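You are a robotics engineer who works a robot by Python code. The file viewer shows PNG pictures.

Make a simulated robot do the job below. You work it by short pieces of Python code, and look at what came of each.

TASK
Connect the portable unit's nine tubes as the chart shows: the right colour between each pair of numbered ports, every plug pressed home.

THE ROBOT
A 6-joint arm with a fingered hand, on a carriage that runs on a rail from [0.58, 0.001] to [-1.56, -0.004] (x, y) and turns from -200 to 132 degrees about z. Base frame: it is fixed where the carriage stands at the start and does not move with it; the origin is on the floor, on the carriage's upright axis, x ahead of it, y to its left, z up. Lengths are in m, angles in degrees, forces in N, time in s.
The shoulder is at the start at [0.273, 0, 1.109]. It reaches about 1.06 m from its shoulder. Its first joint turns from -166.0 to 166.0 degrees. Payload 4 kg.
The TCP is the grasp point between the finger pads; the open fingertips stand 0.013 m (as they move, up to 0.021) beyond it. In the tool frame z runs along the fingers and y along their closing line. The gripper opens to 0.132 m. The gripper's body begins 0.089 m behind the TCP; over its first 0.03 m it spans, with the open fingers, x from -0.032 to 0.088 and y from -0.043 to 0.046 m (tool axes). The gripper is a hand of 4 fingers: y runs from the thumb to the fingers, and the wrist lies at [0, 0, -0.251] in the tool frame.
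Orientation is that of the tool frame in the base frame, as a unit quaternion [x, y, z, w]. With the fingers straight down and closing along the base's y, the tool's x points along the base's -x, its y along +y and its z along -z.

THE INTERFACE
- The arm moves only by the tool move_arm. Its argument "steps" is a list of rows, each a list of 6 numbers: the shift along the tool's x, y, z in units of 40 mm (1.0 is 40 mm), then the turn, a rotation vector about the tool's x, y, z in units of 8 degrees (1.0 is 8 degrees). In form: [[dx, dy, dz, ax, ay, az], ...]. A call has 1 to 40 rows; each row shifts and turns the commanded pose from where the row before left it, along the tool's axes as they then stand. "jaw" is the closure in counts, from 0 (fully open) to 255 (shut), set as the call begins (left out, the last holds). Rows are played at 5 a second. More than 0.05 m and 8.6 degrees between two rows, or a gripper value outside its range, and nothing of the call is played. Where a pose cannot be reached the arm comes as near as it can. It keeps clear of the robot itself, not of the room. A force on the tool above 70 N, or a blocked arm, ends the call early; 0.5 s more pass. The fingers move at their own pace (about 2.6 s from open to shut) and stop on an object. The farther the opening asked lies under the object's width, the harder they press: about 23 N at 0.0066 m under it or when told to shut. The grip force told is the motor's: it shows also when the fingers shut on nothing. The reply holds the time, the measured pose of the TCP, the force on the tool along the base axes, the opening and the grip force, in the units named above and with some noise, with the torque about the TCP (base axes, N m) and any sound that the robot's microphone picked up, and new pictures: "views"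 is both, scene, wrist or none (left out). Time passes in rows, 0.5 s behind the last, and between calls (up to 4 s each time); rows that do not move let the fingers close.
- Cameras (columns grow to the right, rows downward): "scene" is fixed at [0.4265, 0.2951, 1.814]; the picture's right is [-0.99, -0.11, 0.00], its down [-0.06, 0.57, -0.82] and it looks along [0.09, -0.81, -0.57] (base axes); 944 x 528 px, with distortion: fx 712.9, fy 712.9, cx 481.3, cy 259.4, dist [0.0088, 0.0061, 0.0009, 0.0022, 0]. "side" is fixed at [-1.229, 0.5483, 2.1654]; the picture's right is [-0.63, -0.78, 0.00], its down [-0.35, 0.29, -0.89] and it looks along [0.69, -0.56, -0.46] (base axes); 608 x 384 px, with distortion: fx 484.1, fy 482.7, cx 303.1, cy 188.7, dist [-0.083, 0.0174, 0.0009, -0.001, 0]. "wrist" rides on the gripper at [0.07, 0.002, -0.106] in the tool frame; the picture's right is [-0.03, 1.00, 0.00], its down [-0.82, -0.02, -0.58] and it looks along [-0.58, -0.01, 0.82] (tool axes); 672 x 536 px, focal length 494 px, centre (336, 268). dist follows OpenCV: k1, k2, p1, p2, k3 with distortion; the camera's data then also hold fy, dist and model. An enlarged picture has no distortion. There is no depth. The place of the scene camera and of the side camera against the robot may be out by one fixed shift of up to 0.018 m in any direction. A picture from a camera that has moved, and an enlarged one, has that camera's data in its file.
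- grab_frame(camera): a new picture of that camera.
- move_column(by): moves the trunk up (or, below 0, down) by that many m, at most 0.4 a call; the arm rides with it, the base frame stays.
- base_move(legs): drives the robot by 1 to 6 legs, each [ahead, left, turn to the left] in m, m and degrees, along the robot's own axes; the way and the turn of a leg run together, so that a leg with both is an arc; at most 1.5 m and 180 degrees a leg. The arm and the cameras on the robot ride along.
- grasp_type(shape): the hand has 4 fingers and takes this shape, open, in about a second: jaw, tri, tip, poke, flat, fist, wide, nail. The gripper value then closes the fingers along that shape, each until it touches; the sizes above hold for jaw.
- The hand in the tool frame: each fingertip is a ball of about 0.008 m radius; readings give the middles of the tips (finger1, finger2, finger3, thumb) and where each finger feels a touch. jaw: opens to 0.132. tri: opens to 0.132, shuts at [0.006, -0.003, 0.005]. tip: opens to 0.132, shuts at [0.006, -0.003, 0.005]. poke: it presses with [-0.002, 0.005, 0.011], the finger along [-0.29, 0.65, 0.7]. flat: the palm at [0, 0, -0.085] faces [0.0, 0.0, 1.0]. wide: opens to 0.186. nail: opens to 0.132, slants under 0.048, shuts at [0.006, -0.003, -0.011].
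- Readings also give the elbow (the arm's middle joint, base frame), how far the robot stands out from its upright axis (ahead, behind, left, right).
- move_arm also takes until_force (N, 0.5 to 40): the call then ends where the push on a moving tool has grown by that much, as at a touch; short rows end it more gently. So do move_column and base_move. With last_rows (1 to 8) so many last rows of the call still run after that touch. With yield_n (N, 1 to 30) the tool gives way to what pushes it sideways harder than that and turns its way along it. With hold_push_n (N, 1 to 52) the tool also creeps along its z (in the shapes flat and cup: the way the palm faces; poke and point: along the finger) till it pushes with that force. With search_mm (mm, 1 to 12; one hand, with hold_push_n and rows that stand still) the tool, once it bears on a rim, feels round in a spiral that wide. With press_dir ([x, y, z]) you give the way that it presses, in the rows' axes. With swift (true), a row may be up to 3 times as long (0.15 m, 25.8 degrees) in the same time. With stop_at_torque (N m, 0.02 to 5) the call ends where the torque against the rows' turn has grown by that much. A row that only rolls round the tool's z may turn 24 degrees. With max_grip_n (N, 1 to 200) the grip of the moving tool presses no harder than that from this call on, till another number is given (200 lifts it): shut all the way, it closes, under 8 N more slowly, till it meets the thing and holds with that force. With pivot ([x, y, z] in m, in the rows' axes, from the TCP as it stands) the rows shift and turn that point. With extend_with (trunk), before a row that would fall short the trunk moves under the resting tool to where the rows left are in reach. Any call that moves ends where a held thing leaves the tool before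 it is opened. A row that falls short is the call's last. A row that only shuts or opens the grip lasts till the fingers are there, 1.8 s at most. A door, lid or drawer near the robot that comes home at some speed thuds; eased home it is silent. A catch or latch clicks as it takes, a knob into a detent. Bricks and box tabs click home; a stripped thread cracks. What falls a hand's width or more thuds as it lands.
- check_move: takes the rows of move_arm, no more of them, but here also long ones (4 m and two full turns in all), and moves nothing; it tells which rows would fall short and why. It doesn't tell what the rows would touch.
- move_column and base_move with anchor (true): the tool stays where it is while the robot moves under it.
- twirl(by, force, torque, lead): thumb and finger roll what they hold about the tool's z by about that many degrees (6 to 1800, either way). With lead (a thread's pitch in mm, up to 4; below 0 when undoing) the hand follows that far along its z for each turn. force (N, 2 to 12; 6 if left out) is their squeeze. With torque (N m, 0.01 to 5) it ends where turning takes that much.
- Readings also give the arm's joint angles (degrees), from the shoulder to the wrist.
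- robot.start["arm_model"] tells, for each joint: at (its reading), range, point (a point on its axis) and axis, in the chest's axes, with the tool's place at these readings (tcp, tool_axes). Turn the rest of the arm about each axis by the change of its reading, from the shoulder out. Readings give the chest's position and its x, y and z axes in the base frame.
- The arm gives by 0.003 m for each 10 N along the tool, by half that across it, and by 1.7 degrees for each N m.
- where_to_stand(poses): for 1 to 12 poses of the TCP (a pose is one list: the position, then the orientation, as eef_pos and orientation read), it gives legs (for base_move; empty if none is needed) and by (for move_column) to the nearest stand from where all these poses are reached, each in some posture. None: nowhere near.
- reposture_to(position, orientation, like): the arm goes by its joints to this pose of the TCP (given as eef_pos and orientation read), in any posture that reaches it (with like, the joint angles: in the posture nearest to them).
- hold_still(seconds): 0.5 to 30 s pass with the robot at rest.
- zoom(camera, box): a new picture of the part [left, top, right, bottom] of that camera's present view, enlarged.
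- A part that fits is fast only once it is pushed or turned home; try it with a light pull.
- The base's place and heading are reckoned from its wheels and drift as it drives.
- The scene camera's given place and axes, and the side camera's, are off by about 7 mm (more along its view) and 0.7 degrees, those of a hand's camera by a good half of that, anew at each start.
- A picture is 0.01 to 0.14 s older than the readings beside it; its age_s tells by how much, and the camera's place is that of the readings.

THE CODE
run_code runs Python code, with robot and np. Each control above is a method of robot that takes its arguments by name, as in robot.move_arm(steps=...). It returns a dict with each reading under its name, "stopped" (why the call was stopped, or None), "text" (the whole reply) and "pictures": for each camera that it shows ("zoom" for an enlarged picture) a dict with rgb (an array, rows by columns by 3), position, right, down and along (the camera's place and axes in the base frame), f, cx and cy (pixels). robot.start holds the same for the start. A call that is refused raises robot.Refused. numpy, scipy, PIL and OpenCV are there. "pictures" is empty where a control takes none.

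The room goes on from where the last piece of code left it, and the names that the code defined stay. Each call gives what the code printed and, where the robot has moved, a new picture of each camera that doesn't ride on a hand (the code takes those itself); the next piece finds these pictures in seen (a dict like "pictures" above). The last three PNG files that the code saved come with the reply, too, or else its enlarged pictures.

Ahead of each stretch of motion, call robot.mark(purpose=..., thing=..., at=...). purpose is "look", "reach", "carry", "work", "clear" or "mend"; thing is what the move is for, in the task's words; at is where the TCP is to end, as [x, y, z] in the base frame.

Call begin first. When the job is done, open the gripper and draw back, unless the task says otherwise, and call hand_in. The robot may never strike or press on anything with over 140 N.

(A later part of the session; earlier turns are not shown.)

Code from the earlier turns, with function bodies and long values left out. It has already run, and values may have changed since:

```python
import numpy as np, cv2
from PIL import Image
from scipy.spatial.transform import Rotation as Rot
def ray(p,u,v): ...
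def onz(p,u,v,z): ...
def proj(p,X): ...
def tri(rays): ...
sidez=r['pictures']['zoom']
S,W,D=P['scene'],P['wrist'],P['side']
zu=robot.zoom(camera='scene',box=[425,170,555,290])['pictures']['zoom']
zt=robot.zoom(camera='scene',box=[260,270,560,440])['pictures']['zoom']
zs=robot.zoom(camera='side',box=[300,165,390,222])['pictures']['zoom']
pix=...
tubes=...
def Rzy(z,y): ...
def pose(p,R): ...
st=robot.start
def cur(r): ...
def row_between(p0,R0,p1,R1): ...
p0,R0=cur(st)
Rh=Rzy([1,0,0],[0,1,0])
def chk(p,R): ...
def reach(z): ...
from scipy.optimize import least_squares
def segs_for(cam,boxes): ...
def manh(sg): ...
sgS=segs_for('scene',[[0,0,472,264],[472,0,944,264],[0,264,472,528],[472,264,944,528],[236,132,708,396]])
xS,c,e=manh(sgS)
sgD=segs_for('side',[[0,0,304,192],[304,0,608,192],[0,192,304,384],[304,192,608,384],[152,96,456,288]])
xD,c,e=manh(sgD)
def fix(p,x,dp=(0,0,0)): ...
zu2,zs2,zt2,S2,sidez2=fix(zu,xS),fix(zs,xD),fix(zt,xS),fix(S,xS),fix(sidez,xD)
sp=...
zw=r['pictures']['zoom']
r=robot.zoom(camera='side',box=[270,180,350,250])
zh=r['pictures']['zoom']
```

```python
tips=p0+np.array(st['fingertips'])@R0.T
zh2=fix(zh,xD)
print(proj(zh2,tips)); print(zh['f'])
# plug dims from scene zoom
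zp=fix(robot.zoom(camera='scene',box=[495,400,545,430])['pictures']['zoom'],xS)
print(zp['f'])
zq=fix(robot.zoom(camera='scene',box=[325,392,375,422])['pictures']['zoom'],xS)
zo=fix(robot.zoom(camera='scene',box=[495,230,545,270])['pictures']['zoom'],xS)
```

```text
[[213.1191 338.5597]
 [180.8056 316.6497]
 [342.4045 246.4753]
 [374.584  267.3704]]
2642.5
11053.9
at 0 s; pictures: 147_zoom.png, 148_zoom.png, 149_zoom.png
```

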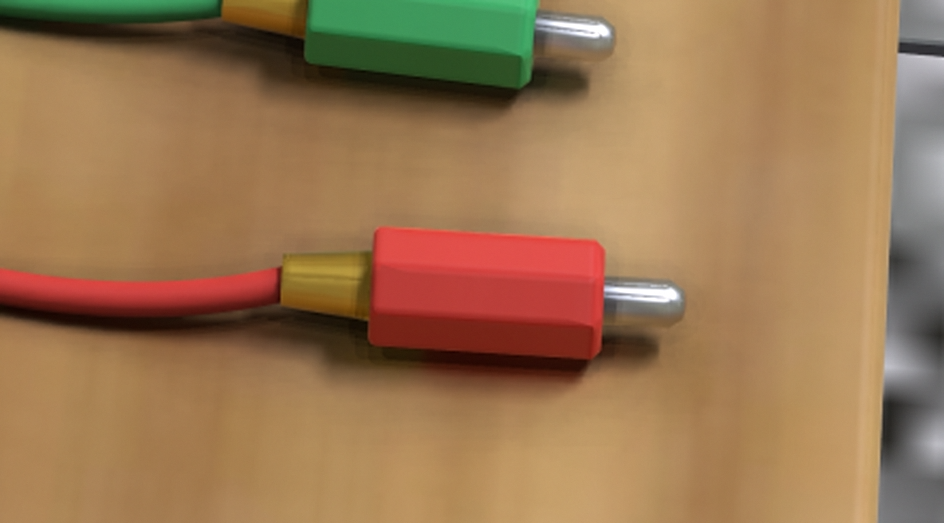

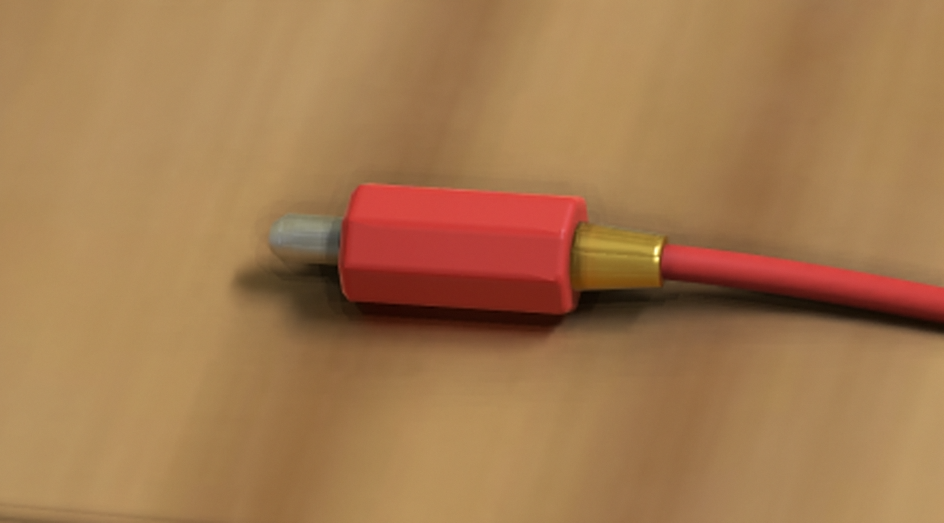

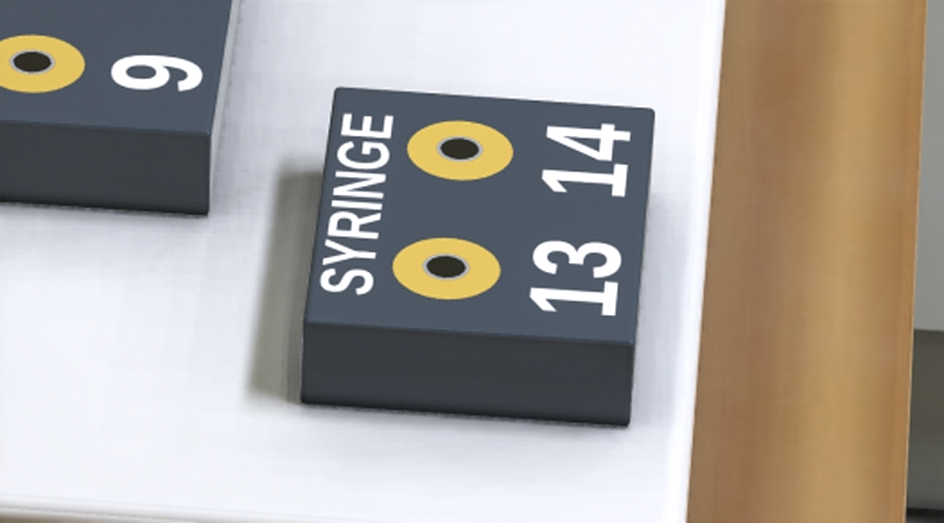

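```python
print('platform corner',onz(W,475,82,0.947),onz(W,672,76,0.947),onz(W,487,0,0.947))
D2=fix(D,xD)
for n,uv in {'pl1':(113,309),'pl2':(131,338),'pl3':(217,298),'pl4':(197,277)}.items(): print(n,onz(D2,*uv,0.947))
print('counter',onz(D2,397,298,1.1),onz(D2,432,279,1.1))
print('doorframe foot',onz(D2,205,325,0), onz(W,358,310,0),onz(W,372,312,0))
print('chart top L',tri([ray(S2,327.5,167),ray(D2,274,149)]),'top R',tri([ray(S2,357,89),ray(D2,325.7,129)]))
print('chart foot',onz(S2,408,273,0.855),onz(S2,421,179,0.855),onz(S2,322,273,0.855))
AM=st['arm_model']
JI=[0,1,3,4,5,6]
q_at=np.array(AM['at'])[JI];Jp=np.array(AM['point'])[JI];Ja=np.array(AM['axis'])[JI];Jr=np.array(AM['range'])[JI]
Ja=Ja/np.linalg.norm(Ja,axis=1)[:,None]
T0=np.array(AM['tcp']);A0=np.array(AM['tool_axes']).T
def fk_chest(q,full=False):
    R=np.eye(3);t=np.zeros(3);pts=[];axs=[]
    for i in range(6):
        pts.append(R@Jp[i]+t);axs.append(R@Ja[i])
        Ri=Rot.from_rotvec(Ja[i]*np.radians(q[i]-q_at[i])).as_matrix()
        t=t+R@(Jp[i]-Ri@Jp[i]);R=R@Ri
    if full: return R@T0+t,R@A0,np.array(pts),np.array(axs)
    return R@T0+t,R@A0
def chest_of(r): return np.array(r['chest position']),np.array(r['chest axes']).T
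def fk(q,ch):
    p,R=fk_chest(q);return ch[0]+ch[1]@p,ch[1]@R
def ik(p,R,ch,q0,it=100):
    pc=ch[1].T@(np.array(p)-ch[0]);Rc=ch[1].T@R;q=np.array(q0,float)
    for k in range(it):
        a,B,pts,axs=fk_chest(q,True)
        e=np.r_[pc-a,0.25*Rot.from_matrix(Rc@B.T).as_rotvec()]
        if np.linalg.norm(e)<2e-5:break
        J=np.r_[np.cross(axs,a-pts).T,0.25*axs.T]
        dq=J.T@np.linalg.solve(J@J.T+1e-5*np.eye(6),e)
        dq*=min(1,0.25/np.abs(dq).max())
        q+=np.degrees(dq)
    return q,float(np.linalg.norm(e))
def Rins(th,az=-90):
    f=np.array([np.cos(np.radians(az)),np.sin(np.radians(az)),0]);t=np.radians(th);up=np.array([0,0,1.])
    z=f*np.sin(t)-up*np.cos(t);x=up*np.sin(t)+f*np.cos(t)
    return np.stack([x,np.cross(z,x),z],1)
def Rpick(th,daz):
    d=np.array([np.cos(np.radians(daz)),np.sin(np.radians(daz)),0]);t=np.radians(th);n=np.array([0,0,-1.])
    z=d*np.cos(t)+n*np.sin(t);x=-d*np.sin(t)+n*np.cos(t)
    return np.stack([x,np.cross(z,x),z],1)
hd=-88
chp=(np.array([0.575+0.3155*np.cos(np.radians(hd)),0.3155*np.sin(np.radians(hd)),0.959]),Rot.from_euler('z',hd,degrees=True).as_matrix())
qn=[0,50,60,0,40,90]
for th in (55,60,65,70): print('p8',th,ik([0.632,-1.319,0.92],Rins(th,-88),chp,qn))
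for th in (45,65):
  print('front',th,ik([0.55,-0.875,0.862],Rpick(th,180),chp,[0,20,90,0,70,0]))
  print('back',th,ik([0.94,-0.85,0.862],Rpick(th,0),chp,[0,20,90,0,70,170]))
  print('front near',th,ik([0.44,-0.56,0.862],Rpick(th,180),chp,[0,20,90,0,70,0]))
  for y in (-0.85,-0.9,-0.95,-1.0): print('trail',th,y,ik([0.55,y,0.862],Rpick(th,90),chp,[0,20,90,0,70,90]))
```

```text
platform corner [ 0.0165 -0.3687  0.947 ] [ 0.0158 -0.2435  0.947 ] [-0.0302 -0.3681  0.947 ]
pl1 [0.3044 0.2283 0.947 ]
pl2 [0.1151 0.2329 0.947 ]
pl3 [ 0.1154 -0.113   0.947 ]
pl4 [ 0.2824 -0.1162  0.947 ]
counter [-0.4376 -0.4995  1.1   ] [-0.4486 -0.6749  1.1   ]
doorframe foot [ 0.9765 -0.4318  0.    ] [ 1.0046 -0.4089  0.    ] [ 1.0145 -0.3617  0.    ]
chart top L (array([ 0.8618, -0.9364,  1.1236]), [0.0079, 0.0079]) top R (array([ 0.9125, -1.3709,  1.1208]), [0.0011, 0.0011])
chart foot [ 0.7181 -0.9715  0.855 ] [ 0.7651 -1.4029  0.855 ] [ 0.91   -0.9481  0.855 ]
p8 55 (array([-0.7789, 76.5957, 12.5694, -1.0812, 35.8315, 91.326 ]), 0.003780326448657108)
p8 60 (array([-0.7905, 68.9227, 31.4768, -2.0477, 19.6145, 92.3285]), 1.8581371777564875e-07)
p8 65 (array([-0.8009, 66.4132, 39.6827, -4.6973,  8.9358, 94.983 ]), 1.2158924652425885e-06)
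p8 70 (array([-0.8113, 65.3784, 44.9869, 64.295 , -0.8487, 25.9886]), 1.718935914011891e-05)
front 45 (array([-12.1978,  36.2612,  98.7247, -47.7458,  67.8418,  42.241 ]), 3.835858914921462e-09)
back 45 (array([-16.2444,  34.7742, 101.6348,  64.0245,  48.3311, 151.2362]), 3.6161494510510184e-06)
front near 45 (array([ -5.3632,   5.069 , 154.4005, -64.607 ,  50.9224,  63.3832]), 9.938246628881997e-06)
trail 45 -0.85 (array([  4.8993,  53.0427,  65.1309,  -2.1385, 106.7787,  87.3366]), 9.02548638090453e-06)
trail 45 -0.9 (array([  4.7097,  62.2557,  46.2329,  -2.1375, 116.4633,  87.1353]), 5.604873455981272e-06)
trail 45 -0.95 (array([  4.5428,  81.9584,   5.0268,  -2.537 , 137.9093,  86.3562]), 0.01489189566845797)
trail 45 -1.0 (array([  4.3944,  82.7046,   4.0563,  -2.0224, 137.9713,  86.9182]), 0.063750064333546)
front 65 (array([ -5.1408,  30.8069,  99.538 , -30.0525,  56.8615,  25.428 ]), 3.841505722194991e-07)
back 65 (array([-22.8594,  33.6607,  94.3424,  32.3779,  45.73  , 183.2081]), 9.762293487039822e-07)
front near 65 (array([ 11.2545,  -3.8776, 151.2207, -44.006 ,  36.8998,  27.4972]), 9.21526466376744e-09)
trail 65 -0.85 (array([ 5.2217, 40.0051, 82.4995, -1.3715, 82.4628, 87.2649]), 3.7876330406201195e-06)
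trail 65 -0.9 (array([ 4.9892, 46.8496, 69.3407, -1.2618, 88.7803, 87.3227]), 6.295929426932012e-08)
trail 65 -0.95 (array([ 4.788 , 55.3575, 52.5234, -1.1857, 97.0917, 87.3319]), 7.272689423688866e-08)
trail 65 -1.0 (array([  4.6122,  71.8005,  18.7632,  -1.2106, 114.4086,  87.1373]), 1.62629468199384e-06)
at 0 s; pictures: none, as the robot has not moved
```

```python
def show(r,keys=('stopped','time','eef_pos','wrist_force','moment','gripper_width','finger_force','joint angles')):
    print(' | '.join(f'{k}: {r.get(k)}' for k in keys))
    ex=[l for l in r['text'].split('\n') if not l.startswith(('time','eef_pos','orientation','wrist_force','moment','gripper_width','finger_force','shape','fingertips','joint angles','elbow','trunk travel','robot x','stands out','chest '))]
    if ex: print('   ',ex)
robot.mark(purpose='reach',thing='blue tube (stand at the table)',at=[0.0,-0.457,1.168])
r=robot.grasp_type(shape='tip'); print(r['text'])
zh=robot.zoom(camera='side',box=[280,185,340,250])['pictures']['zoom']
Image.fromarray(zh['rgb']).save('a.png')
r=robot.base_move(legs=[[0.572,0.0,-88]],anchor=True); print(r['text'])
last=r
```

```text
time: 0.9
eef_pos: [-0.0022, -0.4572, 1.1679]
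orientation: [0.0, 1.0, 0.0, 0.0]
wrist_force: [0.5, 0.2, 0.6]
moment: [0.02, -0.04, 0.02]
gripper_width: 0.1319
finger_force: 0.3
shape: tip
fingertips: [[0.0183, 0.0735, 0.0047], [-0.0178, 0.0738, 0.0048], [-0.0178, -0.0742, 0.0048], [0.0182, -0.0738, 0.0052]]
joint angles: [120.9, 17.3, 0.0, 91.3, 0.0, 71.4, 149.1]
elbow: [0.1887, -0.1411, 1.5017]
trunk travel left (down, up): [-0.425, 0.203]
robot x, y, heading: [0.0027, 0.0002, 0.2]
stands out: [0.81, 1.791, 0.237, 0.54]
chest position: [0.2726, -0.0014, 1.1092]
chest axes: [[1.0, 0.0, 0.0], [0.0, 1.0, 0.0], [0.0, 0.0, 1.0]]
time: 13.7
eef_pos: [-0.0039, -0.4555, 1.1694]
orientation: [0.002, 1.0, 0.0, -0.002]
wrist_force: [0.0, 0.3, 0.2]
moment: [-0.03, 0.0, 0.02]
gripper_width: 0.1319
finger_force: 0.1
shape: tip
fingertips: [[0.0183, 0.0735, 0.0047], [-0.0178, 0.0738, 0.0048], [-0.0178, -0.0742, 0.0048], [0.0182, -0.0738, 0.0052]]
joint angles: [66.0, 3.0, 0.0, 110.0, -0.1, 66.8, 116.0]
elbow: [0.3236, -0.3019, 1.5307]
trunk travel left (down, up): [-0.425, 0.203]
robot x, y, heading: [0.3709, 0.0006, -88.4]
stands out: [0.529, 0.3, 0.442, 2.164]
chest position: [0.3784, -0.2726, 1.1088]
chest axes: [[0.0295, -0.9996, 0.0], [0.9996, 0.0295, 0.0], [0.0, 0.0, 1.0]]
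cut short: leg 1
at 14 s; pictures: scene, side, a.png
```

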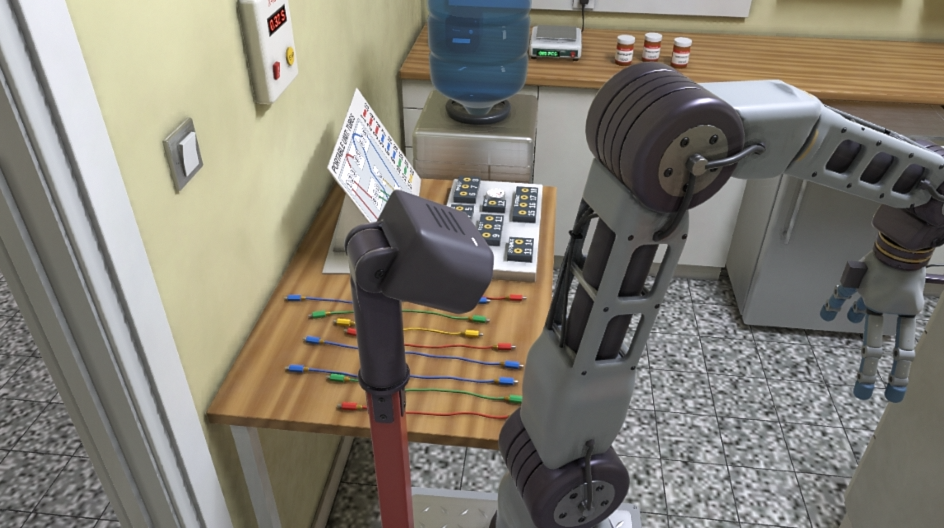

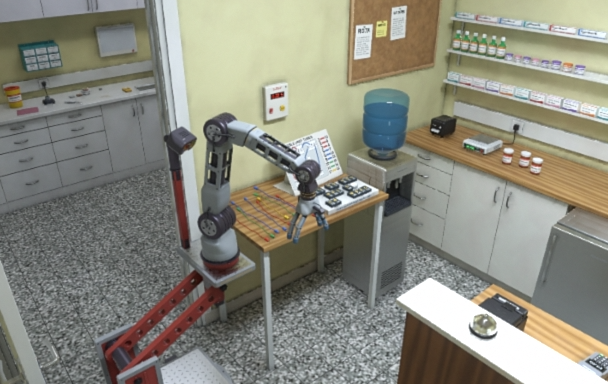

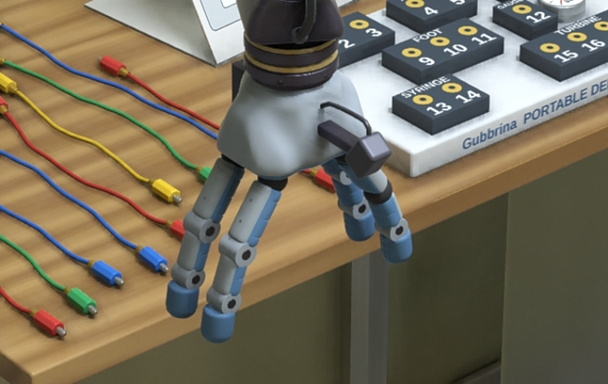

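```python
S3=fix(seen['scene'],xS)
for z in (0.9,0.947): print(onz(S3,415,489,z),onz(S3,638,503,z))
r=robot.base_move(legs=[[0.006,0.203,0]],anchor=True); print(r['text'])
last=r
```

```text
[ 0.5896 -0.3718  0.9   ] [ 0.2544 -0.3865  0.9   ]
[ 0.5812 -0.3375  0.947 ] [ 0.2633 -0.3514  0.947 ]
time: 18.3
eef_pos: [-0.0054, -0.4548, 1.1686]
orientation: [0.002, 1.0, 0.0, -0.002]
wrist_force: [-0.4, -0.1, 0.4]
moment: [-0.02, -0.02, 0.0]
gripper_width: 0.1319
finger_force: 0.0
shape: tip
fingertips: [[0.0183, 0.0735, 0.0047], [-0.0178, 0.0738, 0.0048], [-0.0178, -0.0742, 0.0048], [0.0182, -0.0738, 0.0052]]
joint angles: [74.2, 28.5, 0.0, 74.0, -0.1, 77.3, 107.7]
elbow: [0.3539, -0.3452, 1.4623]
trunk travel left (down, up): [-0.425, 0.203]
robot x, y, heading: [0.5715, 0.0005, -88.3]
stands out: [0.523, 0.3, 0.24, 2.366]
chest position: [0.5815, -0.2722, 1.1093]
chest axes: [[0.0295, -0.9996, 0.0], [0.9996, 0.0295, 0.0], [0.0, 0.0, 1.0]]
at 18 s; pictures: scene, side
```

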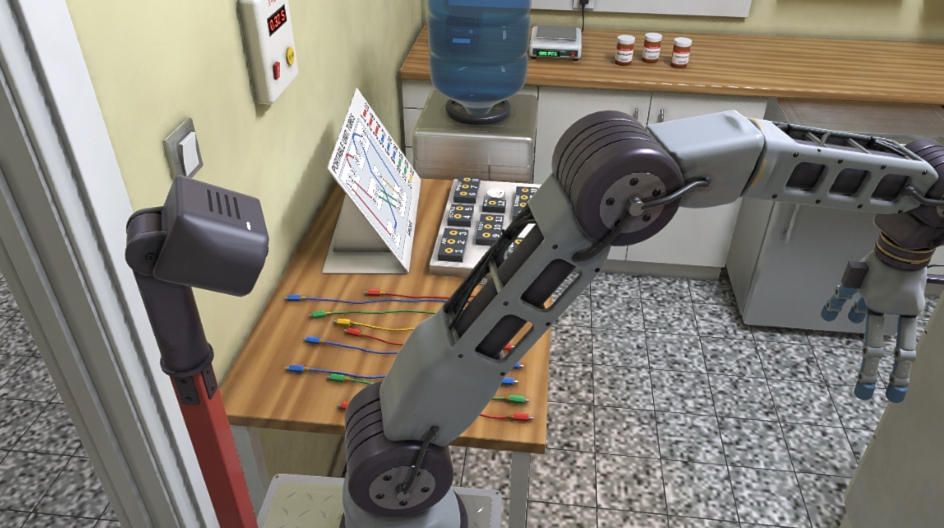

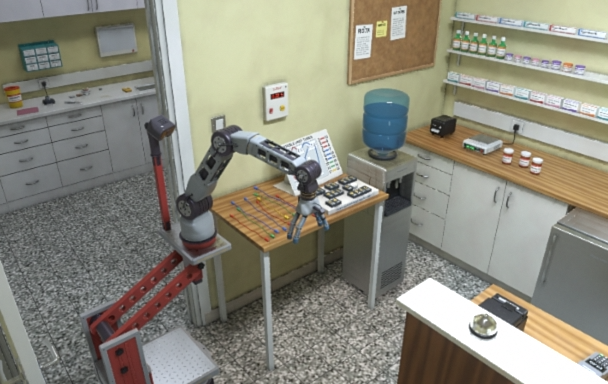

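```python
from scipy.spatial.transform import Slerp
def qof(r): return np.array(r['joint angles'])[JI]
def path_poses(p,R,wps,step=0.04,ang=7.0,blend=True,ease=True):
    # dense path through waypoints, corners rounded, eased at both ends
    Ps=[np.array(p,float)]+[np.array(w[0],float) for w in wps]; Rs=[R]+[w[1] for w in wps]
    c=[0]
    for i in range(1,len(Ps)):
        c.append(c[-1]+max(np.linalg.norm(Ps[i]-Ps[i-1])/step,np.degrees(Rot.from_matrix(Rs[i-1].T@Rs[i]).magnitude())/ang,1e-3))
    c=np.array(c);T=c[-1]
    if ease and T>2:
        n=int(np.ceil(T+1.2)); w=np.ones(n); w[0]=0.5;w[-1]=0.35
        if n>4: w[-2]=0.75
        while T/w.sum()>1.0: w=np.insert(w,1,1.0)
        s=np.cumsum(w)/w.sum()*T
    else:
        n=max(1,int(np.ceil(T-1e-6))); s=np.arange(1,n+1)/n*T
    s=np.minimum(s,T)
    sl=Slerp(c,Rot.from_matrix(np.array(Rs)))
    Pa=np.array(Ps)
    f=lambda t:np.array([np.interp(t,c,Pa[:,k]) for k in range(3)])
    out=[]
    for t in s:
        h=min(0.8,t,T-t) if blend else 0
        out.append(((f(t-h)+f(t)+f(t+h))/3,sl(t).as_matrix()))
    return out
def rows_of(p,R,poses):
    rows=[]
    for a,B in poses:
        rows.append([float(v) for v in row_between(p,R,a,B)]);p,R=a,B
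    return rows
def sim(poses,r=None,verbose=False):
    r=r or last; q=qof(r);ch=chest_of(r);Q=[];bad=[]
    for i,(a,B) in enumerate(poses):
        qn,e=ik(a,B,ch,q)
        if e>5e-4 or (qn<Jr[:,0]+1).any() or (qn>Jr[:,1]-1).any() or np.abs(qn-q).max()>35: bad.append((i,round(e,4),qn.round(0).tolist()))
        q=qn;Q.append(q)
        if verbose: print(i,a,q.round(0))
    return np.array(Q),bad
def go(wps,step=0.04,ang=7.0,blend=True,ease=True,force=False,quiet=False,tail=0,**kw):
    global last
    p,R=cur(last)
    poses=path_poses(p,R,wps,step,ang,blend,ease)
    Q,bad=sim(poses)
    if bad and not force: raise RuntimeError(f'path trouble {bad[:4]}')
    rows=rows_of(p,R,poses)+[[0.]*6]*tail
    while rows:
        last=robot.move_arm(steps=rows[:40],**kw);rows=rows[40:]
        if last['stopped']: break
    if not quiet: show(last)
    return last
def jaw_for(w): return int(round(np.clip(255*(1-w/0.132),0,255)))
def wrist(name=None,box=None):
    r=robot.zoom(camera='wrist',box=box) if box else robot.grab_frame(camera='wrist')
    p=r['pictures']['zoom' if box else 'wrist']
    if name: Image.fromarray(p['rgb']).save(name)
    return p
SH=np.array([0.0036,0.0073,-0.0036])
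zt3=fix(zt,xS,SH)
TB={k:(onz(zt3,*a,0.859),onz(zt3,*b,0.859)) for k,(a,b) in tubes.items()}
for k in TB: print(k,*TB[k])
robot.mark(purpose='reach',thing='blue tube plug',at=[0.57,-0.87,0.96])
last=robot.move_column(by=-0.14); show(last); print(last['chest position'])
Rv=Rpick(80,180)
p,R=cur(last)
wps=[([0.3,-0.72,1.04],Rpick(90,90)),([0.55,-0.87,0.97],Rv)]
print(sim(path_poses(p,R,wps))[1])
go(wps,jaw=jaw_for(0.04)); print(last['fingertips'])
w1=wrist('a.png')
zh=robot.zoom(camera='side',box=[240,160,340,240])['pictures']['zoom']
Image.fromarray(zh['rgb']).save('b.png')
```

```text
r1 [ 0.7778 -0.8741  0.859 ] [ 0.4746 -0.894   0.859 ]
b1 [ 0.9423 -0.8373  0.859 ] [ 0.5487 -0.875   0.859 ]
g1 [ 0.8748 -0.7913  0.859 ] [ 0.5449 -0.8154  0.859 ]
y [ 0.8184 -0.7731  0.859 ] [ 0.5535 -0.7688  0.859 ]
r2 [ 0.7887 -0.7445  0.859 ] [ 0.4864 -0.7382  0.859 ]
b2 [ 0.8636 -0.7121  0.859 ] [ 0.4681 -0.69    0.859 ]
b3 [ 0.8707 -0.6306  0.859 ] [ 0.4758 -0.6448  0.859 ]
g2 [ 0.7881 -0.6171  0.859 ] [ 0.4524 -0.6025  0.859 ]
r3 [ 0.7477 -0.5503  0.859 ] [ 0.4428 -0.5609  0.859 ]
stopped: None | time: 20.6 | eef_pos: [-0.0051, -0.4552, 1.0302] | wrist_force: [-0.4, 0.3, 0.1] | moment: [0.03, -0.03, 0.03] | gripper_width: 0.1319 | finger_force: 0.0 | joint angles: [78.1, 27.1, 0.0, 76.6, -0.1, 76.2, 103.9]
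[0.5815, -0.3138, 0.9717]
[]
stopped: None | time: 26.6 | eef_pos: [0.5485, -0.8708, 0.9681] | wrist_force: [0.7, 0.7, -0.5] | moment: [-0.02, 0.02, -0.02] | gripper_width: 0.04 | finger_force: 0.2 | joint angles: [0.6, 23.0, 0.0, 93.2, -11.0, 64.5, 5.8]
    ["joints allow a turn about the tool's z of: [160.0, -170.0]"]
[[0.0174, 0.0281, 0.0055], [-0.0179, 0.0285, 0.0063], [-0.0177, -0.0279, 0.0045], [0.0186, -0.0276, 0.005]]
at 27 s; pictures: scene, side, a.png, b.png
```

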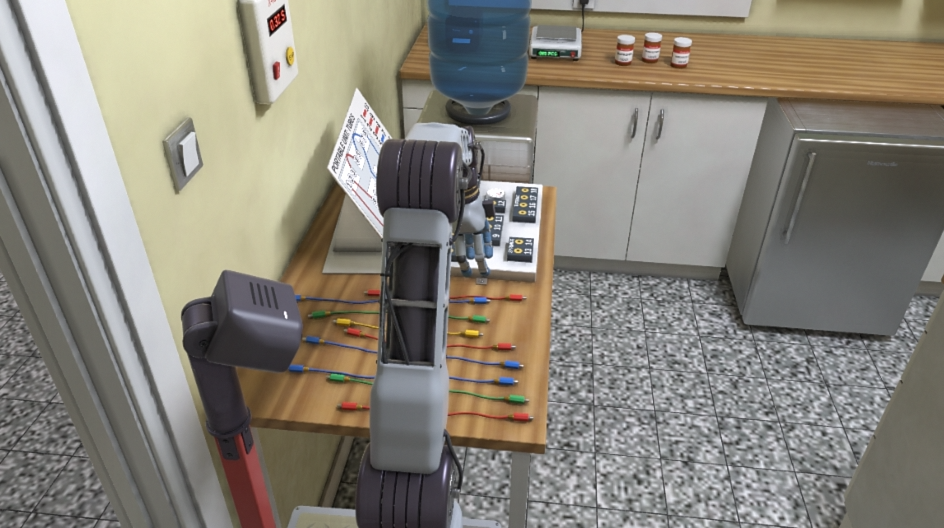

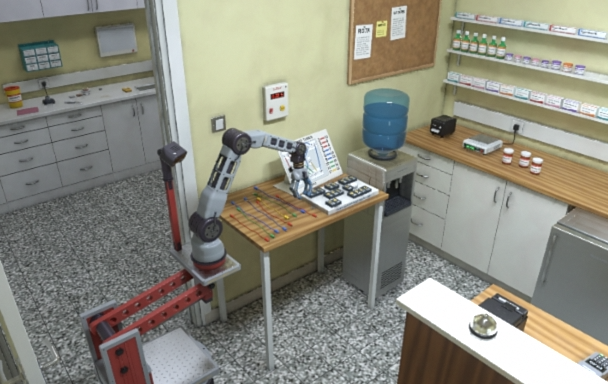

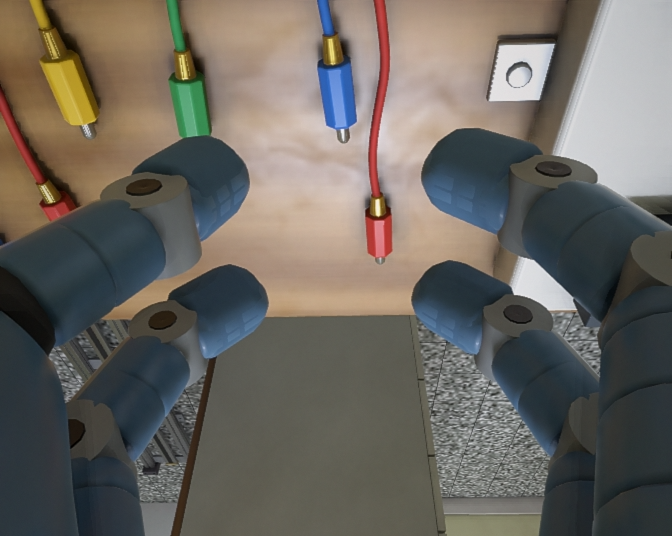

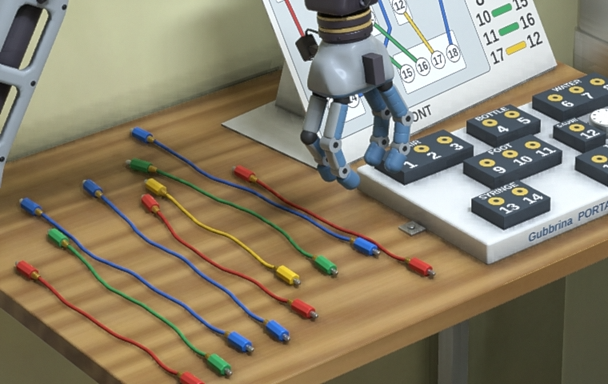

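```python
p,R=cur(last)
def camtool(pic,r):
    p,R=cur(r); return R.T@(pic['position']-p),R.T@np.stack([pic['right'],pic['down'],pic['along']],1)
print(camtool(w1,last))
print(proj(w1,p+np.array(last['fingertips'])@R.T))
print(proj(w1,p+np.array([[0.018,0,0.005],[-0.018,0,0.005]])@R.T))
for n,uv in {'b1':(337,94),'r1':(379,236),'g1':(189,106),'y':(69,89)}.items():
    for z in (0.859,0.865): print(n,onz(w1,*uv,z),TB[n][1])
z1=wrist('a.png',[270,10,420,160])
z2=wrist('b.png',[120,110,560,400])
zh=robot.zoom(camera='side',box=[282,165,322,205])['pictures']['zoom']
Image.fromarray(zh['rgb']).save('c.png')
```

```text
(array([ 0.0705,  0.0011, -0.1068]), array([[-0.0283, -0.8155, -0.5782],
       [ 0.9996, -0.0238, -0.0152],
       [-0.0013, -0.5783,  0.8159]]))
[[451.027  177.8848]
 [438.915  288.9883]
 [243.6279 296.8079]
 [225.0432 180.2837]]
[[337.1419 179.5482]
 [340.5086 294.3172]]
b1 [ 0.5385 -0.8704  0.859 ] [ 0.5487 -0.875   0.859 ]
b1 [ 0.5414 -0.8704  0.865 ] [ 0.5487 -0.875   0.859 ]
r1 [ 0.4568 -0.8913  0.859 ] [ 0.4746 -0.894   0.859 ]
r1 [ 0.4621 -0.8907  0.865 ] [ 0.4746 -0.894   0.859 ]
g1 [ 0.5348 -0.8057  0.859 ] [ 0.5449 -0.8154  0.859 ]
g1 [ 0.5378 -0.8077  0.865 ] [ 0.5449 -0.8154  0.859 ]
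y [ 0.5438 -0.7566  0.859 ] [ 0.5535 -0.7688  0.859 ]
y [ 0.5466 -0.76    0.865 ] [ 0.5535 -0.7688  0.859 ]
at 27 s; pictures: a.png, b.png, c.png
```

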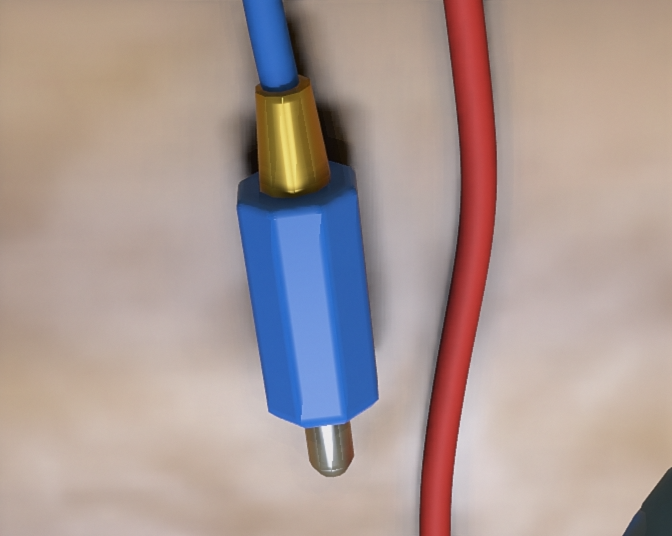

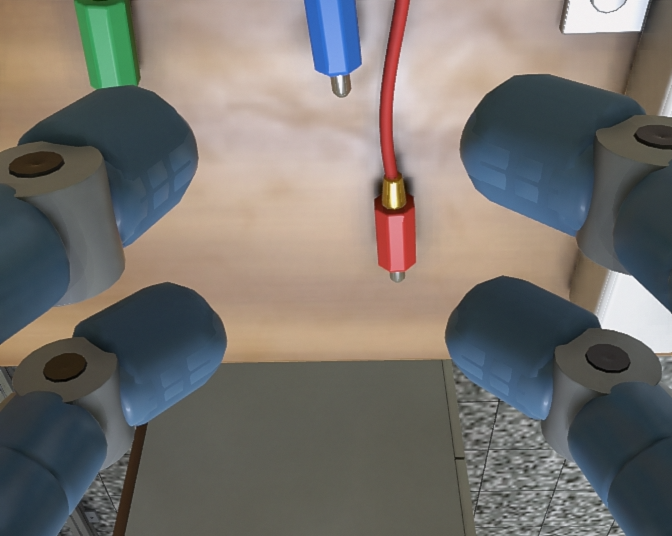

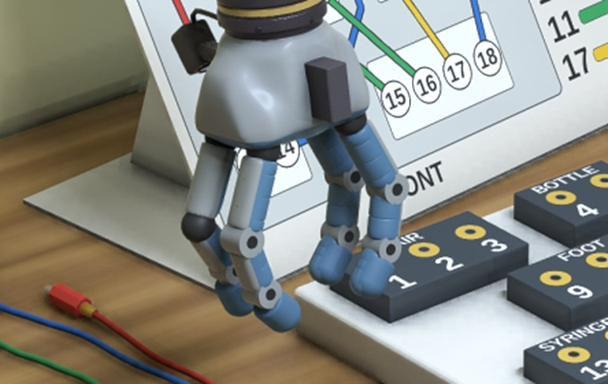

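```python
def colmask(rgb,col):
    f=cv2.GaussianBlur(rgb,(0,0),0.8).astype(float);r,g,b=f[...,0],f[...,1],f[...,2]
    if col=='b': return (b>1.25*g)&(b>1.35*r)&(b>120)&(b-g>55)
    if col=='r': return (r>1.6*g)&(r>1.6*b)&(r>100)&(np.abs(g-b)<0.16*r)
    if col=='g': return (g>1.25*r)&(g>1.15*b)&(g>60)
    if col=='y': return (r>130)&(g>0.68*r)&(b<0.45*g)
PW,PL=0.013,0.026
def plug_verts(c,d,up,w=None,l=None):
    w=w or PW;l=l or PL
    d=d/np.linalg.norm(d);u=up-d*(up@d);u/=np.linalg.norm(u);s=np.cross(d,u)
    a=np.radians(22.5+45*np.arange(8));rr=w/2/np.cos(np.pi/8)
    ring=rr*(np.cos(a)[:,None]*u+np.sin(a)[:,None]*s)
    return np.r_[c+ring+d*l/2,c+ring-d*l/2]
DIRS=np.stack([np.cos(np.arange(32)*np.pi/16),np.sin(np.arange(32)*np.pi/16)],1)
def body_support(pic,col,near,openk=None):
    m=colmask(pic['rgb'],col).astype(np.uint8)
    uv=proj(pic,near)[0]
    k=openk or max(3,int(0.0055*pic['f']/((near-pic['position'])@pic['along'])))
    m=cv2.morphologyEx(m,cv2.MORPH_CLOSE,np.ones((3,3),np.uint8))
    mo=cv2.morphologyEx(m,cv2.MORPH_OPEN,cv2.getStructuringElement(cv2.MORPH_ELLIPSE,(k,k)))
    n,lab,stt,cen=cv2.connectedComponentsWithStats(mo)
    i=1+np.argmin(np.linalg.norm(cen[1:]-uv,axis=1))
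    mm=(cv2.dilate((lab==i).astype(np.uint8),np.ones((k//3*2+1,)*2,np.uint8))>0)&(m>0)
    ys,xs=np.nonzero(mm);pts=np.stack([xs,ys],1)
    return (pts@DIRS.T).max(0)+0.5
def dvec(az,el=0): az,el=np.radians([az,el]);return np.array([np.cos(az)*np.cos(el),np.sin(az)*np.cos(el),np.sin(el)])
UP=np.array([0,0,1.])
def fit_lying(pic,col,near,az,z=None,draw=None,el=0):
    near=np.array(near,float);sup=body_support(pic,col,near)
    def cz(x): return np.array([x[0],x[1],x[3] if z is None else z])
    f=lambda x:(proj(pic,plug_verts(cz(x),dvec(x[2],el),UP))@DIRS.T).max(0)-sup
    s=least_squares(f,[near[0],near[1],az]+([near[2]] if z is None else []),x_scale=[1e-3,1e-3,1]+([1e-3] if z is None else []),loss='soft_l1')
    c=cz(s.x)
    if draw:
        im=pic['rgb'].copy();V=proj(pic,plug_verts(c,dvec(s.x[2],el),UP))
        cv2.polylines(im,[cv2.convexHull(V.astype(np.float32)).round().astype(np.int32)],True,(255,255,255),1);Image.fromarray(im).save(draw)
    return c,s.x[2],float(np.sqrt(np.mean(s.fun**2)))
print(fit_lying(z1,'b',[0.543,-0.87,0.868],180,draw='a.png'))
for n in('b1','r1','g1'): print(n,fit_lying(w1,n[0],TB[n][1]+[-0.005,0.005,0.01],180),fit_lying(w1,n[0],TB[n][1]+[-0.005,0.005,0.01],180,z=0.87))
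for n in TB:
    for e,az in((1,180),(0,0)):
        print(n,e,fit_lying(zt3,n[0],TB[n][e],az,z=0.869))
# start wrist view against present wrist view
print(tri([ray(zw,173,356),ray(w1,69,89)]))
```

```text
(array([ 0.5334, -0.8706,  0.8501]), np.float64(186.63039696438526), 3.990811900880073)
b1 (array([ 0.5307, -0.8705,  0.8446]), np.float64(186.48492971330512), 0.8767587827549657) (array([ 0.5415, -0.8708,  0.87  ]), np.float64(187.1008486328537), 4.396102069439427)
r1 (array([ 0.4408, -0.8929,  0.8397]), np.float64(184.0397075258058), 1.3062990355080857) (array([ 0.4659, -0.8902,  0.87  ]), np.float64(183.1058081303827), 3.74385393753741)
g1 (array([ 0.5296, -0.8031,  0.8502]), np.float64(177.57156190578337), 1.21478632344252) (array([ 0.5385, -0.8094,  0.87  ]), np.float64(175.58379310574034), 3.593204289751877)
r1 1 (array([ 0.4732, -0.884 ,  0.869 ]), np.float64(184.19926181858526), 1.9033912144071268)
r1 0 (array([ 0.7756, -0.8651,  0.869 ]), np.float64(6.922094435774774), 1.9974174556565256)
b1 1 (array([ 0.5476, -0.8677,  0.869 ]), np.float64(186.90558537033252), 2.7808214381757326)
b1 0 (array([ 0.939 , -0.8298,  0.869 ]), np.float64(6.926434117805292), 3.6291762745001828)
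g1 1 (array([ 0.5431, -0.8045,  0.869 ]), np.float64(174.08156734133), 1.2721500821577998)
g1 0 (array([ 0.8703, -0.7796,  0.869 ]), np.float64(18.049331834183217), 1.118914521534537)
y 1 (array([ 0.5532, -0.7606,  0.869 ]), np.float64(170.24290185830512), 2.211512334718371)
y 0 (array([ 0.814 , -0.7639,  0.869 ]), np.float64(-10.133536799101599), 2.0967687891727897)
r2 1 (array([ 0.485 , -0.7291,  0.869 ]), np.float64(184.9145222562481), 1.7990794221591122)
r2 0 (array([ 0.7861, -0.7364,  0.869 ]), np.float64(-20.458175865567686), 2.106482008643823)
b2 1 (array([ 0.4673, -0.682 ,  0.869 ]), np.float64(182.26578629909977), 3.1834234322013786)
b2 0 (array([ 0.8602, -0.7049,  0.869 ]), np.float64(-21.3220353553522), 4.0924827201225025)
b3 1 (array([ 0.4746, -0.6379,  0.869 ]), np.float64(183.74129250752998), 3.1062327243514867)
b3 0 (array([ 0.8673, -0.6246,  0.869 ]), np.float64(-10.515982876600376), 3.884438599943742)
g2 1 (array([ 0.4522, -0.5931,  0.869 ]), np.float64(178.02794710673925), 1.4649823981704166)
g2 0 (array([ 0.7841, -0.6078,  0.869 ]), np.float64(-4.174688931551774), 0.7322275659500939)
r3 1 (array([ 0.4423, -0.5532,  0.869 ]), np.float64(180.916859174131), 1.5688274432195704)
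r3 0 (array([ 0.7446, -0.5433,  0.869 ]), np.float64(-5.32233718390613), 1.9316358429594065)
(array([ 0.5489, -0.7638,  0.8707]), [0.0007, 0.0007])
at 27 s; pictures: a.png
```

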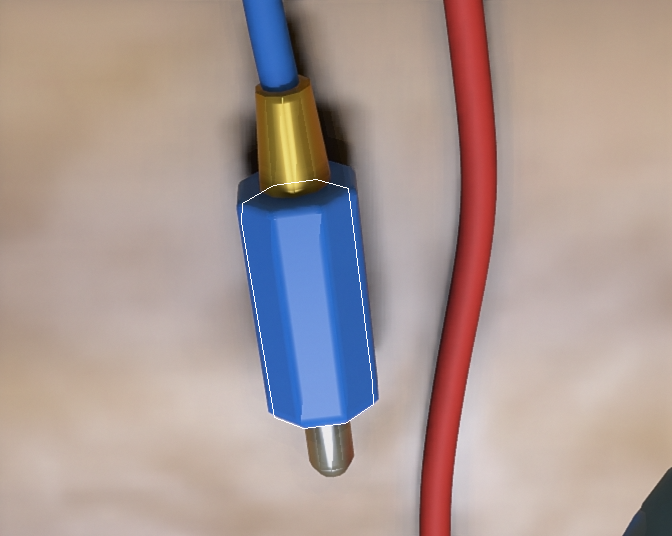

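```python
im=z1['rgb']
print([im[v,u].tolist() for u,v in((345,175),(250,190),(255,300),(310,300),(355,300),(200,300),(230,170),(345,140))], [z2['rgb'][v,u].tolist() for u,v in((130,120),(160,170),(130,170),(520,120),(170,330))])
def colmask(rgb,col):
    f=cv2.GaussianBlur(rgb,(0,0),0.7).astype(float)+1;r,g,b=f[...,0],f[...,1],f[...,2]
    if col=='b': return (b>1.22*g)&(b>1.3*r)&(b>70)
    if col=='r': return (r>1.65*g)&(r>1.65*b)&(r>80)&(np.abs(g-b)<0.14*r)
    if col=='g': return (g>1.2*r)&(g>1.1*b)&(g>45)
    if col=='y': return (r>110)&(g>0.68*r)&(b<0.45*g)
for pic,n in((z1,'b1'),(w1,'r1'),(zp,'r3')):
    pic=dict(pic)
    if n=='r3': pic['position']=pic['position']+SH
    near=onz(pic,*proj(pic,TB[n][1]+[-0.005,0.005,0.01])[0],0.871)
    sup=body_support(pic,n[0],near)
    f=lambda x:(proj(pic,plug_verts(np.array([x[0],x[1],0.871]),dvec(x[2]),UP,x[3],x[4]))@DIRS.T).max(0)-sup
    s=least_squares(f,[near[0],near[1],183,0.013,0.026],x_scale=[1e-3,1e-3,1,1e-3,1e-3]);print(n,s.x,np.std(s.fun))
```

```text
[[39, 53, 76], [36, 48, 69], [49, 97, 178], [108, 148, 221], [45, 95, 173], [181, 168, 167], [153, 143, 140], [68, 55, 44]] [[48, 63, 69], [64, 81, 92], [44, 59, 68], [46, 60, 65], [39, 54, 64]]
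b1 [  0.5442  -0.8707 186.2732   0.0129   0.0236] 2.176472135057388
r1 [  0.4677  -0.8897 185.0271   0.0129   0.0177] 1.129335925526764
r3 [  0.4424  -0.5501 181.609    0.0123   0.0254] 1.2970979347537073
at 27 s; pictures: none, as the robot has not moved
```

```python
PW,PL=0.0128,0.025
AT=np.array([-0.018,0,0.005])
def tcp_for(a,R): return np.array(a)-R@AT
Rg=Rpick(90,182)
c=np.array([0.464,-0.684,0.871])
tgt=tcp_for(c+[0,0,0.045],Rg)
robot.mark(purpose='reach',thing='blue tube plug',at=tcp_for(c,Rg).tolist())
go([(tgt+[0.01,-0.03,0.02],Rg),(tgt,Rg)],jaw=jaw_for(0.030),tail=1)
w2=wrist('a.png');l2=last
def zoom_at(X,half=60,name=None):
    pic=wrist();u,v=proj(pic,X)[0]
    u=np.clip(u,half*1.254,671-half*1.254);v=np.clip(v,half,535-half)
    return wrist(name,[int(u-half*1.254),int(v-half),int(u+half*1.254),int(v+half)])
z=zoom_at(c,70)
print(fit_lying(z,'b',c,182,z=0.871,draw='b.png'), last['fingertips'])
```

```text
stopped: None | time: 28.4 | eef_pos: [0.4824, -0.6842, 0.9208] | wrist_force: [0.9, 0.6, 0.2] | moment: [0.01, -0.03, 0.0] | gripper_width: 0.0297 | finger_force: 0.0 | joint angles: [16.6, 4.5, 0.0, 127.0, -0.1, 48.1, -16.6]
    ["joints allow a turn about the tool's z of: [190.0, -150.0]"]
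(array([ 0.4625, -0.6862,  0.871 ]), np.float64(176.46521008433228), 5.5972480774330755) [[0.0176, 0.022, 0.005], [-0.0185, 0.0221, 0.0051], [-0.0185, -0.0223, 0.0044], [0.0183, -0.0232, 0.0052]]
at 28 s; pictures: scene, side, a.png, b.png
```

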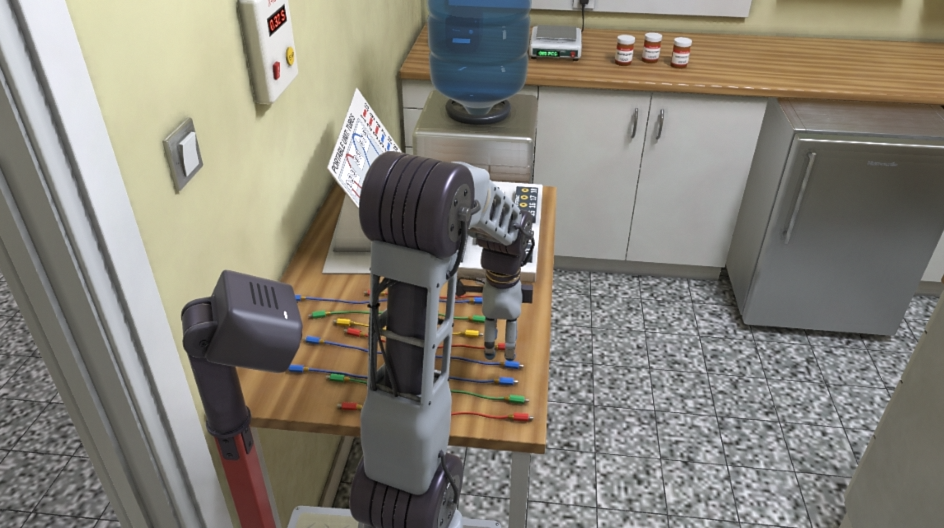

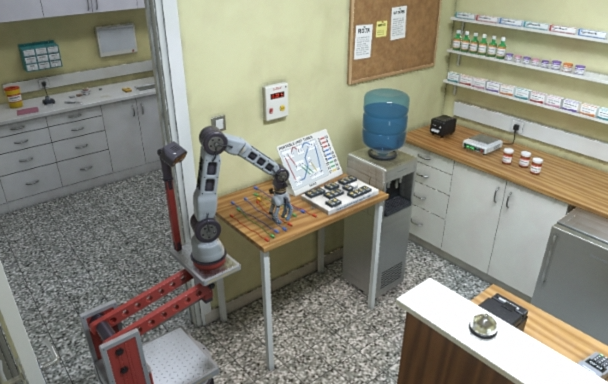

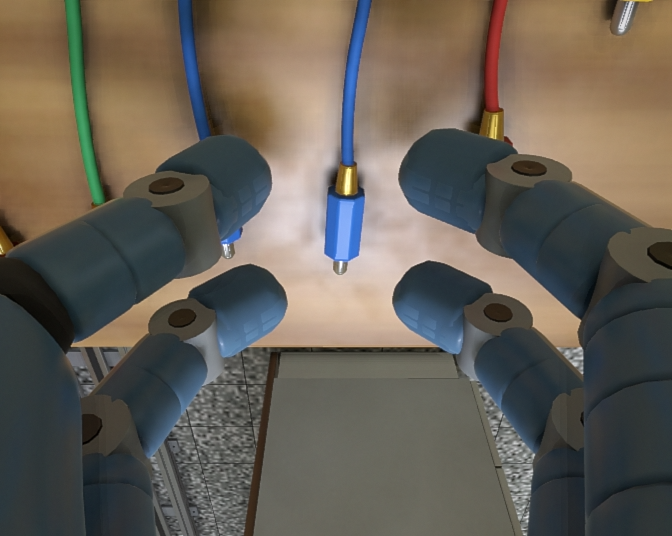

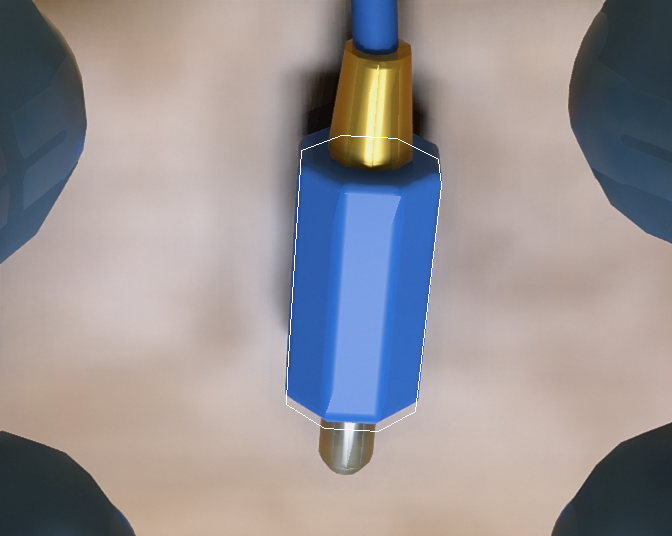

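```python
PL=0.024
c,az,e=fit_lying(z,'b',c,180,z=0.871);print(c,az,e)
az=177.5
Rg=Rpick(90,az)
a=c-dvec(az)*0.003
go([(tcp_for(a+[0,0,0.014],Rg),Rg)],step=0.02,jaw=jaw_for(0.026))
w3=wrist();l3=last
go([(tcp_for(a+[0,0,-0.010],Rg),Rg)],step=0.003,ease=False,until_force=2.5)
print(last['text'])
w4=wrist('a.png');l4=last
z=zoom_at(c,80,'b.png')
```

```text
[ 0.4628 -0.6862  0.871 ] 176.4240839544926 3.5108954058329047
stopped: None | time: 29.2 | eef_pos: [0.4852, -0.6866, 0.8906] | wrist_force: [-0.1, 0.5, -0.4] | moment: [-0.02, 0.01, -0.02] | gripper_width: 0.0247 | finger_force: 0.1 | joint angles: [16.1, 7.9, 0.0, 128.4, -0.4, 44.0, -11.8]
    ["joints allow a turn about the tool's z of: [180.0, -160.0]"]
stopped: stopped in row 8: the force on the tool changed by as much as was asked; the commanded pose now lies on the row's line, as far along as the tool got | time: 31.3 | eef_pos: [0.4839, -0.687, 0.8743] | wrist_force: [0.8, 0.1, 0.7] | moment: [0.01, -0.01, 0.0] | gripper_width: 0.0248 | finger_force: 0.0 | joint angles: [16.4, 9.5, 0.0, 129.5, 0.1, 41.2, -12.2]
    ['touch: [-, -, -, [0.0166, -0.0229, 0.0154]]', "joints allow a turn about the tool's z of: [180.0, -160.0]", "stopped in row 8: the force on the tool changed by as much as was asked; the commanded pose now lies on the row's line, as far along as the tool got"]
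time: 31.3
eef_pos: [0.4839, -0.687, 0.8743]
orientation: [1.0, -0.021, 0.001, 0.0]
wrist_force: [0.8, 0.1, 0.7]
moment: [0.01, -0.01, 0.0]
gripper_width: 0.0248
finger_force: 0.0
shape: tip
fingertips: [[0.0184, 0.0188, 0.0047], [-0.0181, 0.0202, 0.0051], [-0.0183, -0.0201, 0.0052], [0.0184, -0.0214, 0.0062]]
touch: [-, -, -, [0.0166, -0.0229, 0.0154]]
joint angles: [16.4, 9.5, 0.0, 129.5, 0.1, 41.2, -12.2]
elbow: [0.5517, -0.4186, 1.3853]
joints allow a turn about the tool's z of: [180.0, -160.0]
trunk travel left (down, up): [-0.286, 0.342]
robot x, y, heading: [0.5716, 0.0004, -88.3]
stands out: [0.746, 0.3, 0.24, 2.366]
chest position: [0.5814, -0.3138, 0.9717]
chest axes: [[0.0295, -0.9996, 0.0], [0.9996, 0.0295, 0.0], [0.0, 0.0, 1.0]]
stopped in row 8: the force on the tool changed by as much as was asked; the commanded pose now lies on the row's line, as far along as the tool got
at 31 s; pictures: scene, side, a.png, b.png
```

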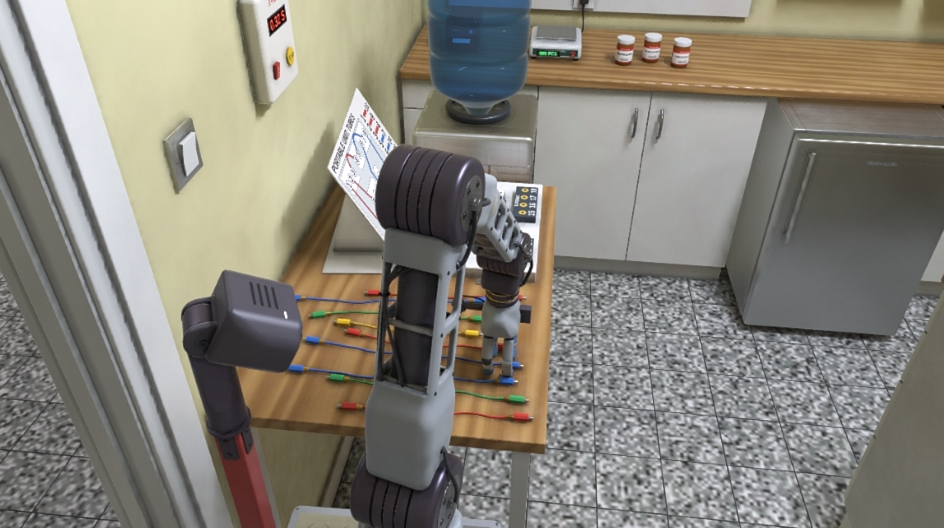

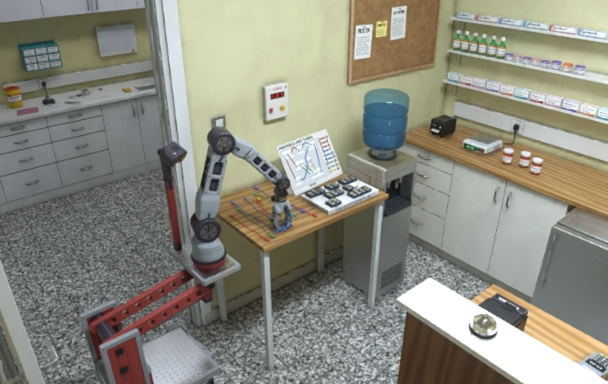

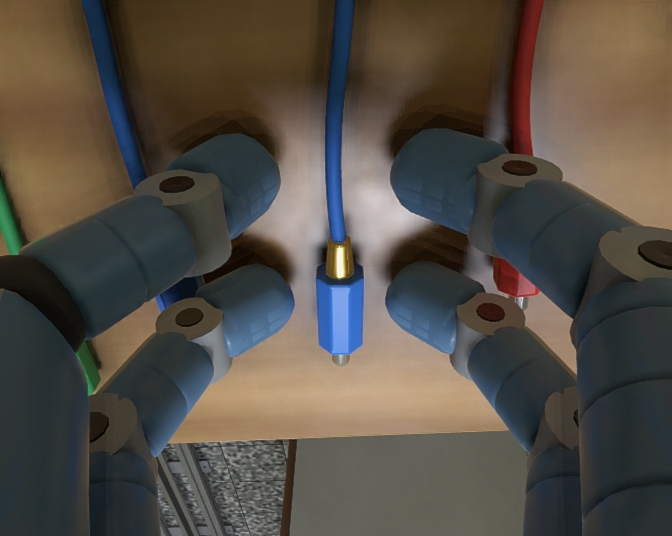

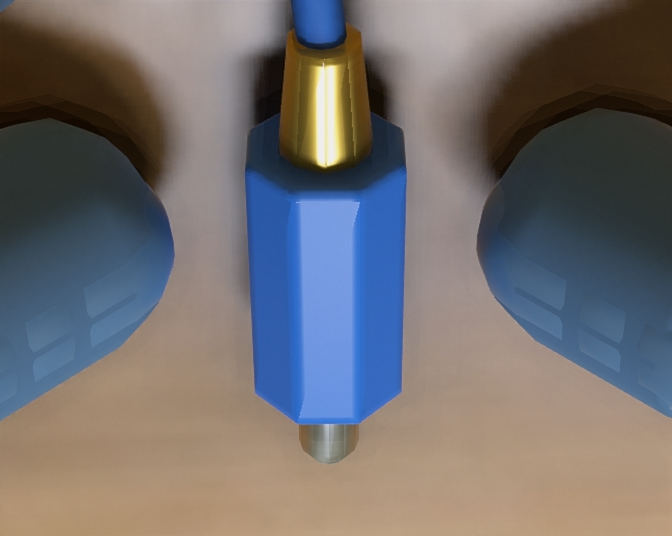

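```python
near=np.array([0.46,-0.686,0.8655])
sups=[(pic,body_support(pic,'b',near)) for pic in (w2,z)]
def f(x): return np.concatenate([((proj(pic,plug_verts(np.array(x[:3]),dvec(x[3]),UP,x[4],x[5]))@DIRS.T).max(0)-sup)*494/pic['f'] for pic,sup in sups])
s=least_squares(f,[*near,178,0.013,0.025],x_scale=[1e-3,1e-3,1e-3,1,1e-3,1e-3],loss='soft_l1');print(s.x,np.std(s.fun))
print(fit_lying(z,'b',near,178,z=0.8655,draw='b.png'))
p,R=cur(last);print(p+R@AT)
print(tri([ray(w2,340,274),ray(w4,341,365)]),tri([ray(w2,348,163),ray(w4,337,238)]))
print(proj(z,p+np.array([[-0.018,0,0.005],[-0.018,0.0115,0.005],[-0.018,-0.0115,0.005]])@R.T))
sv=robot.zoom(camera='scene',box=[475,350,535,390])
```

```text
[  0.4654  -0.6855   0.8758 177.2813   0.0126   0.0208] 1.922738725091314
(array([ 0.4567, -0.6848,  0.8655]), np.float64(176.7458184951904), 7.964770205986369)
[ 0.4659 -0.6862  0.8693]
(array([ 0.4433, -0.6846,  0.8748]), [0.0004, 0.0004]) (array([ 0.4892, -0.6866,  0.8757]), [0.0006, 0.0006])
[[336.6227 227.2357]
 [470.4815 224.5739]
 [203.1003 229.8909]]
at 31 s; pictures: b.png
```

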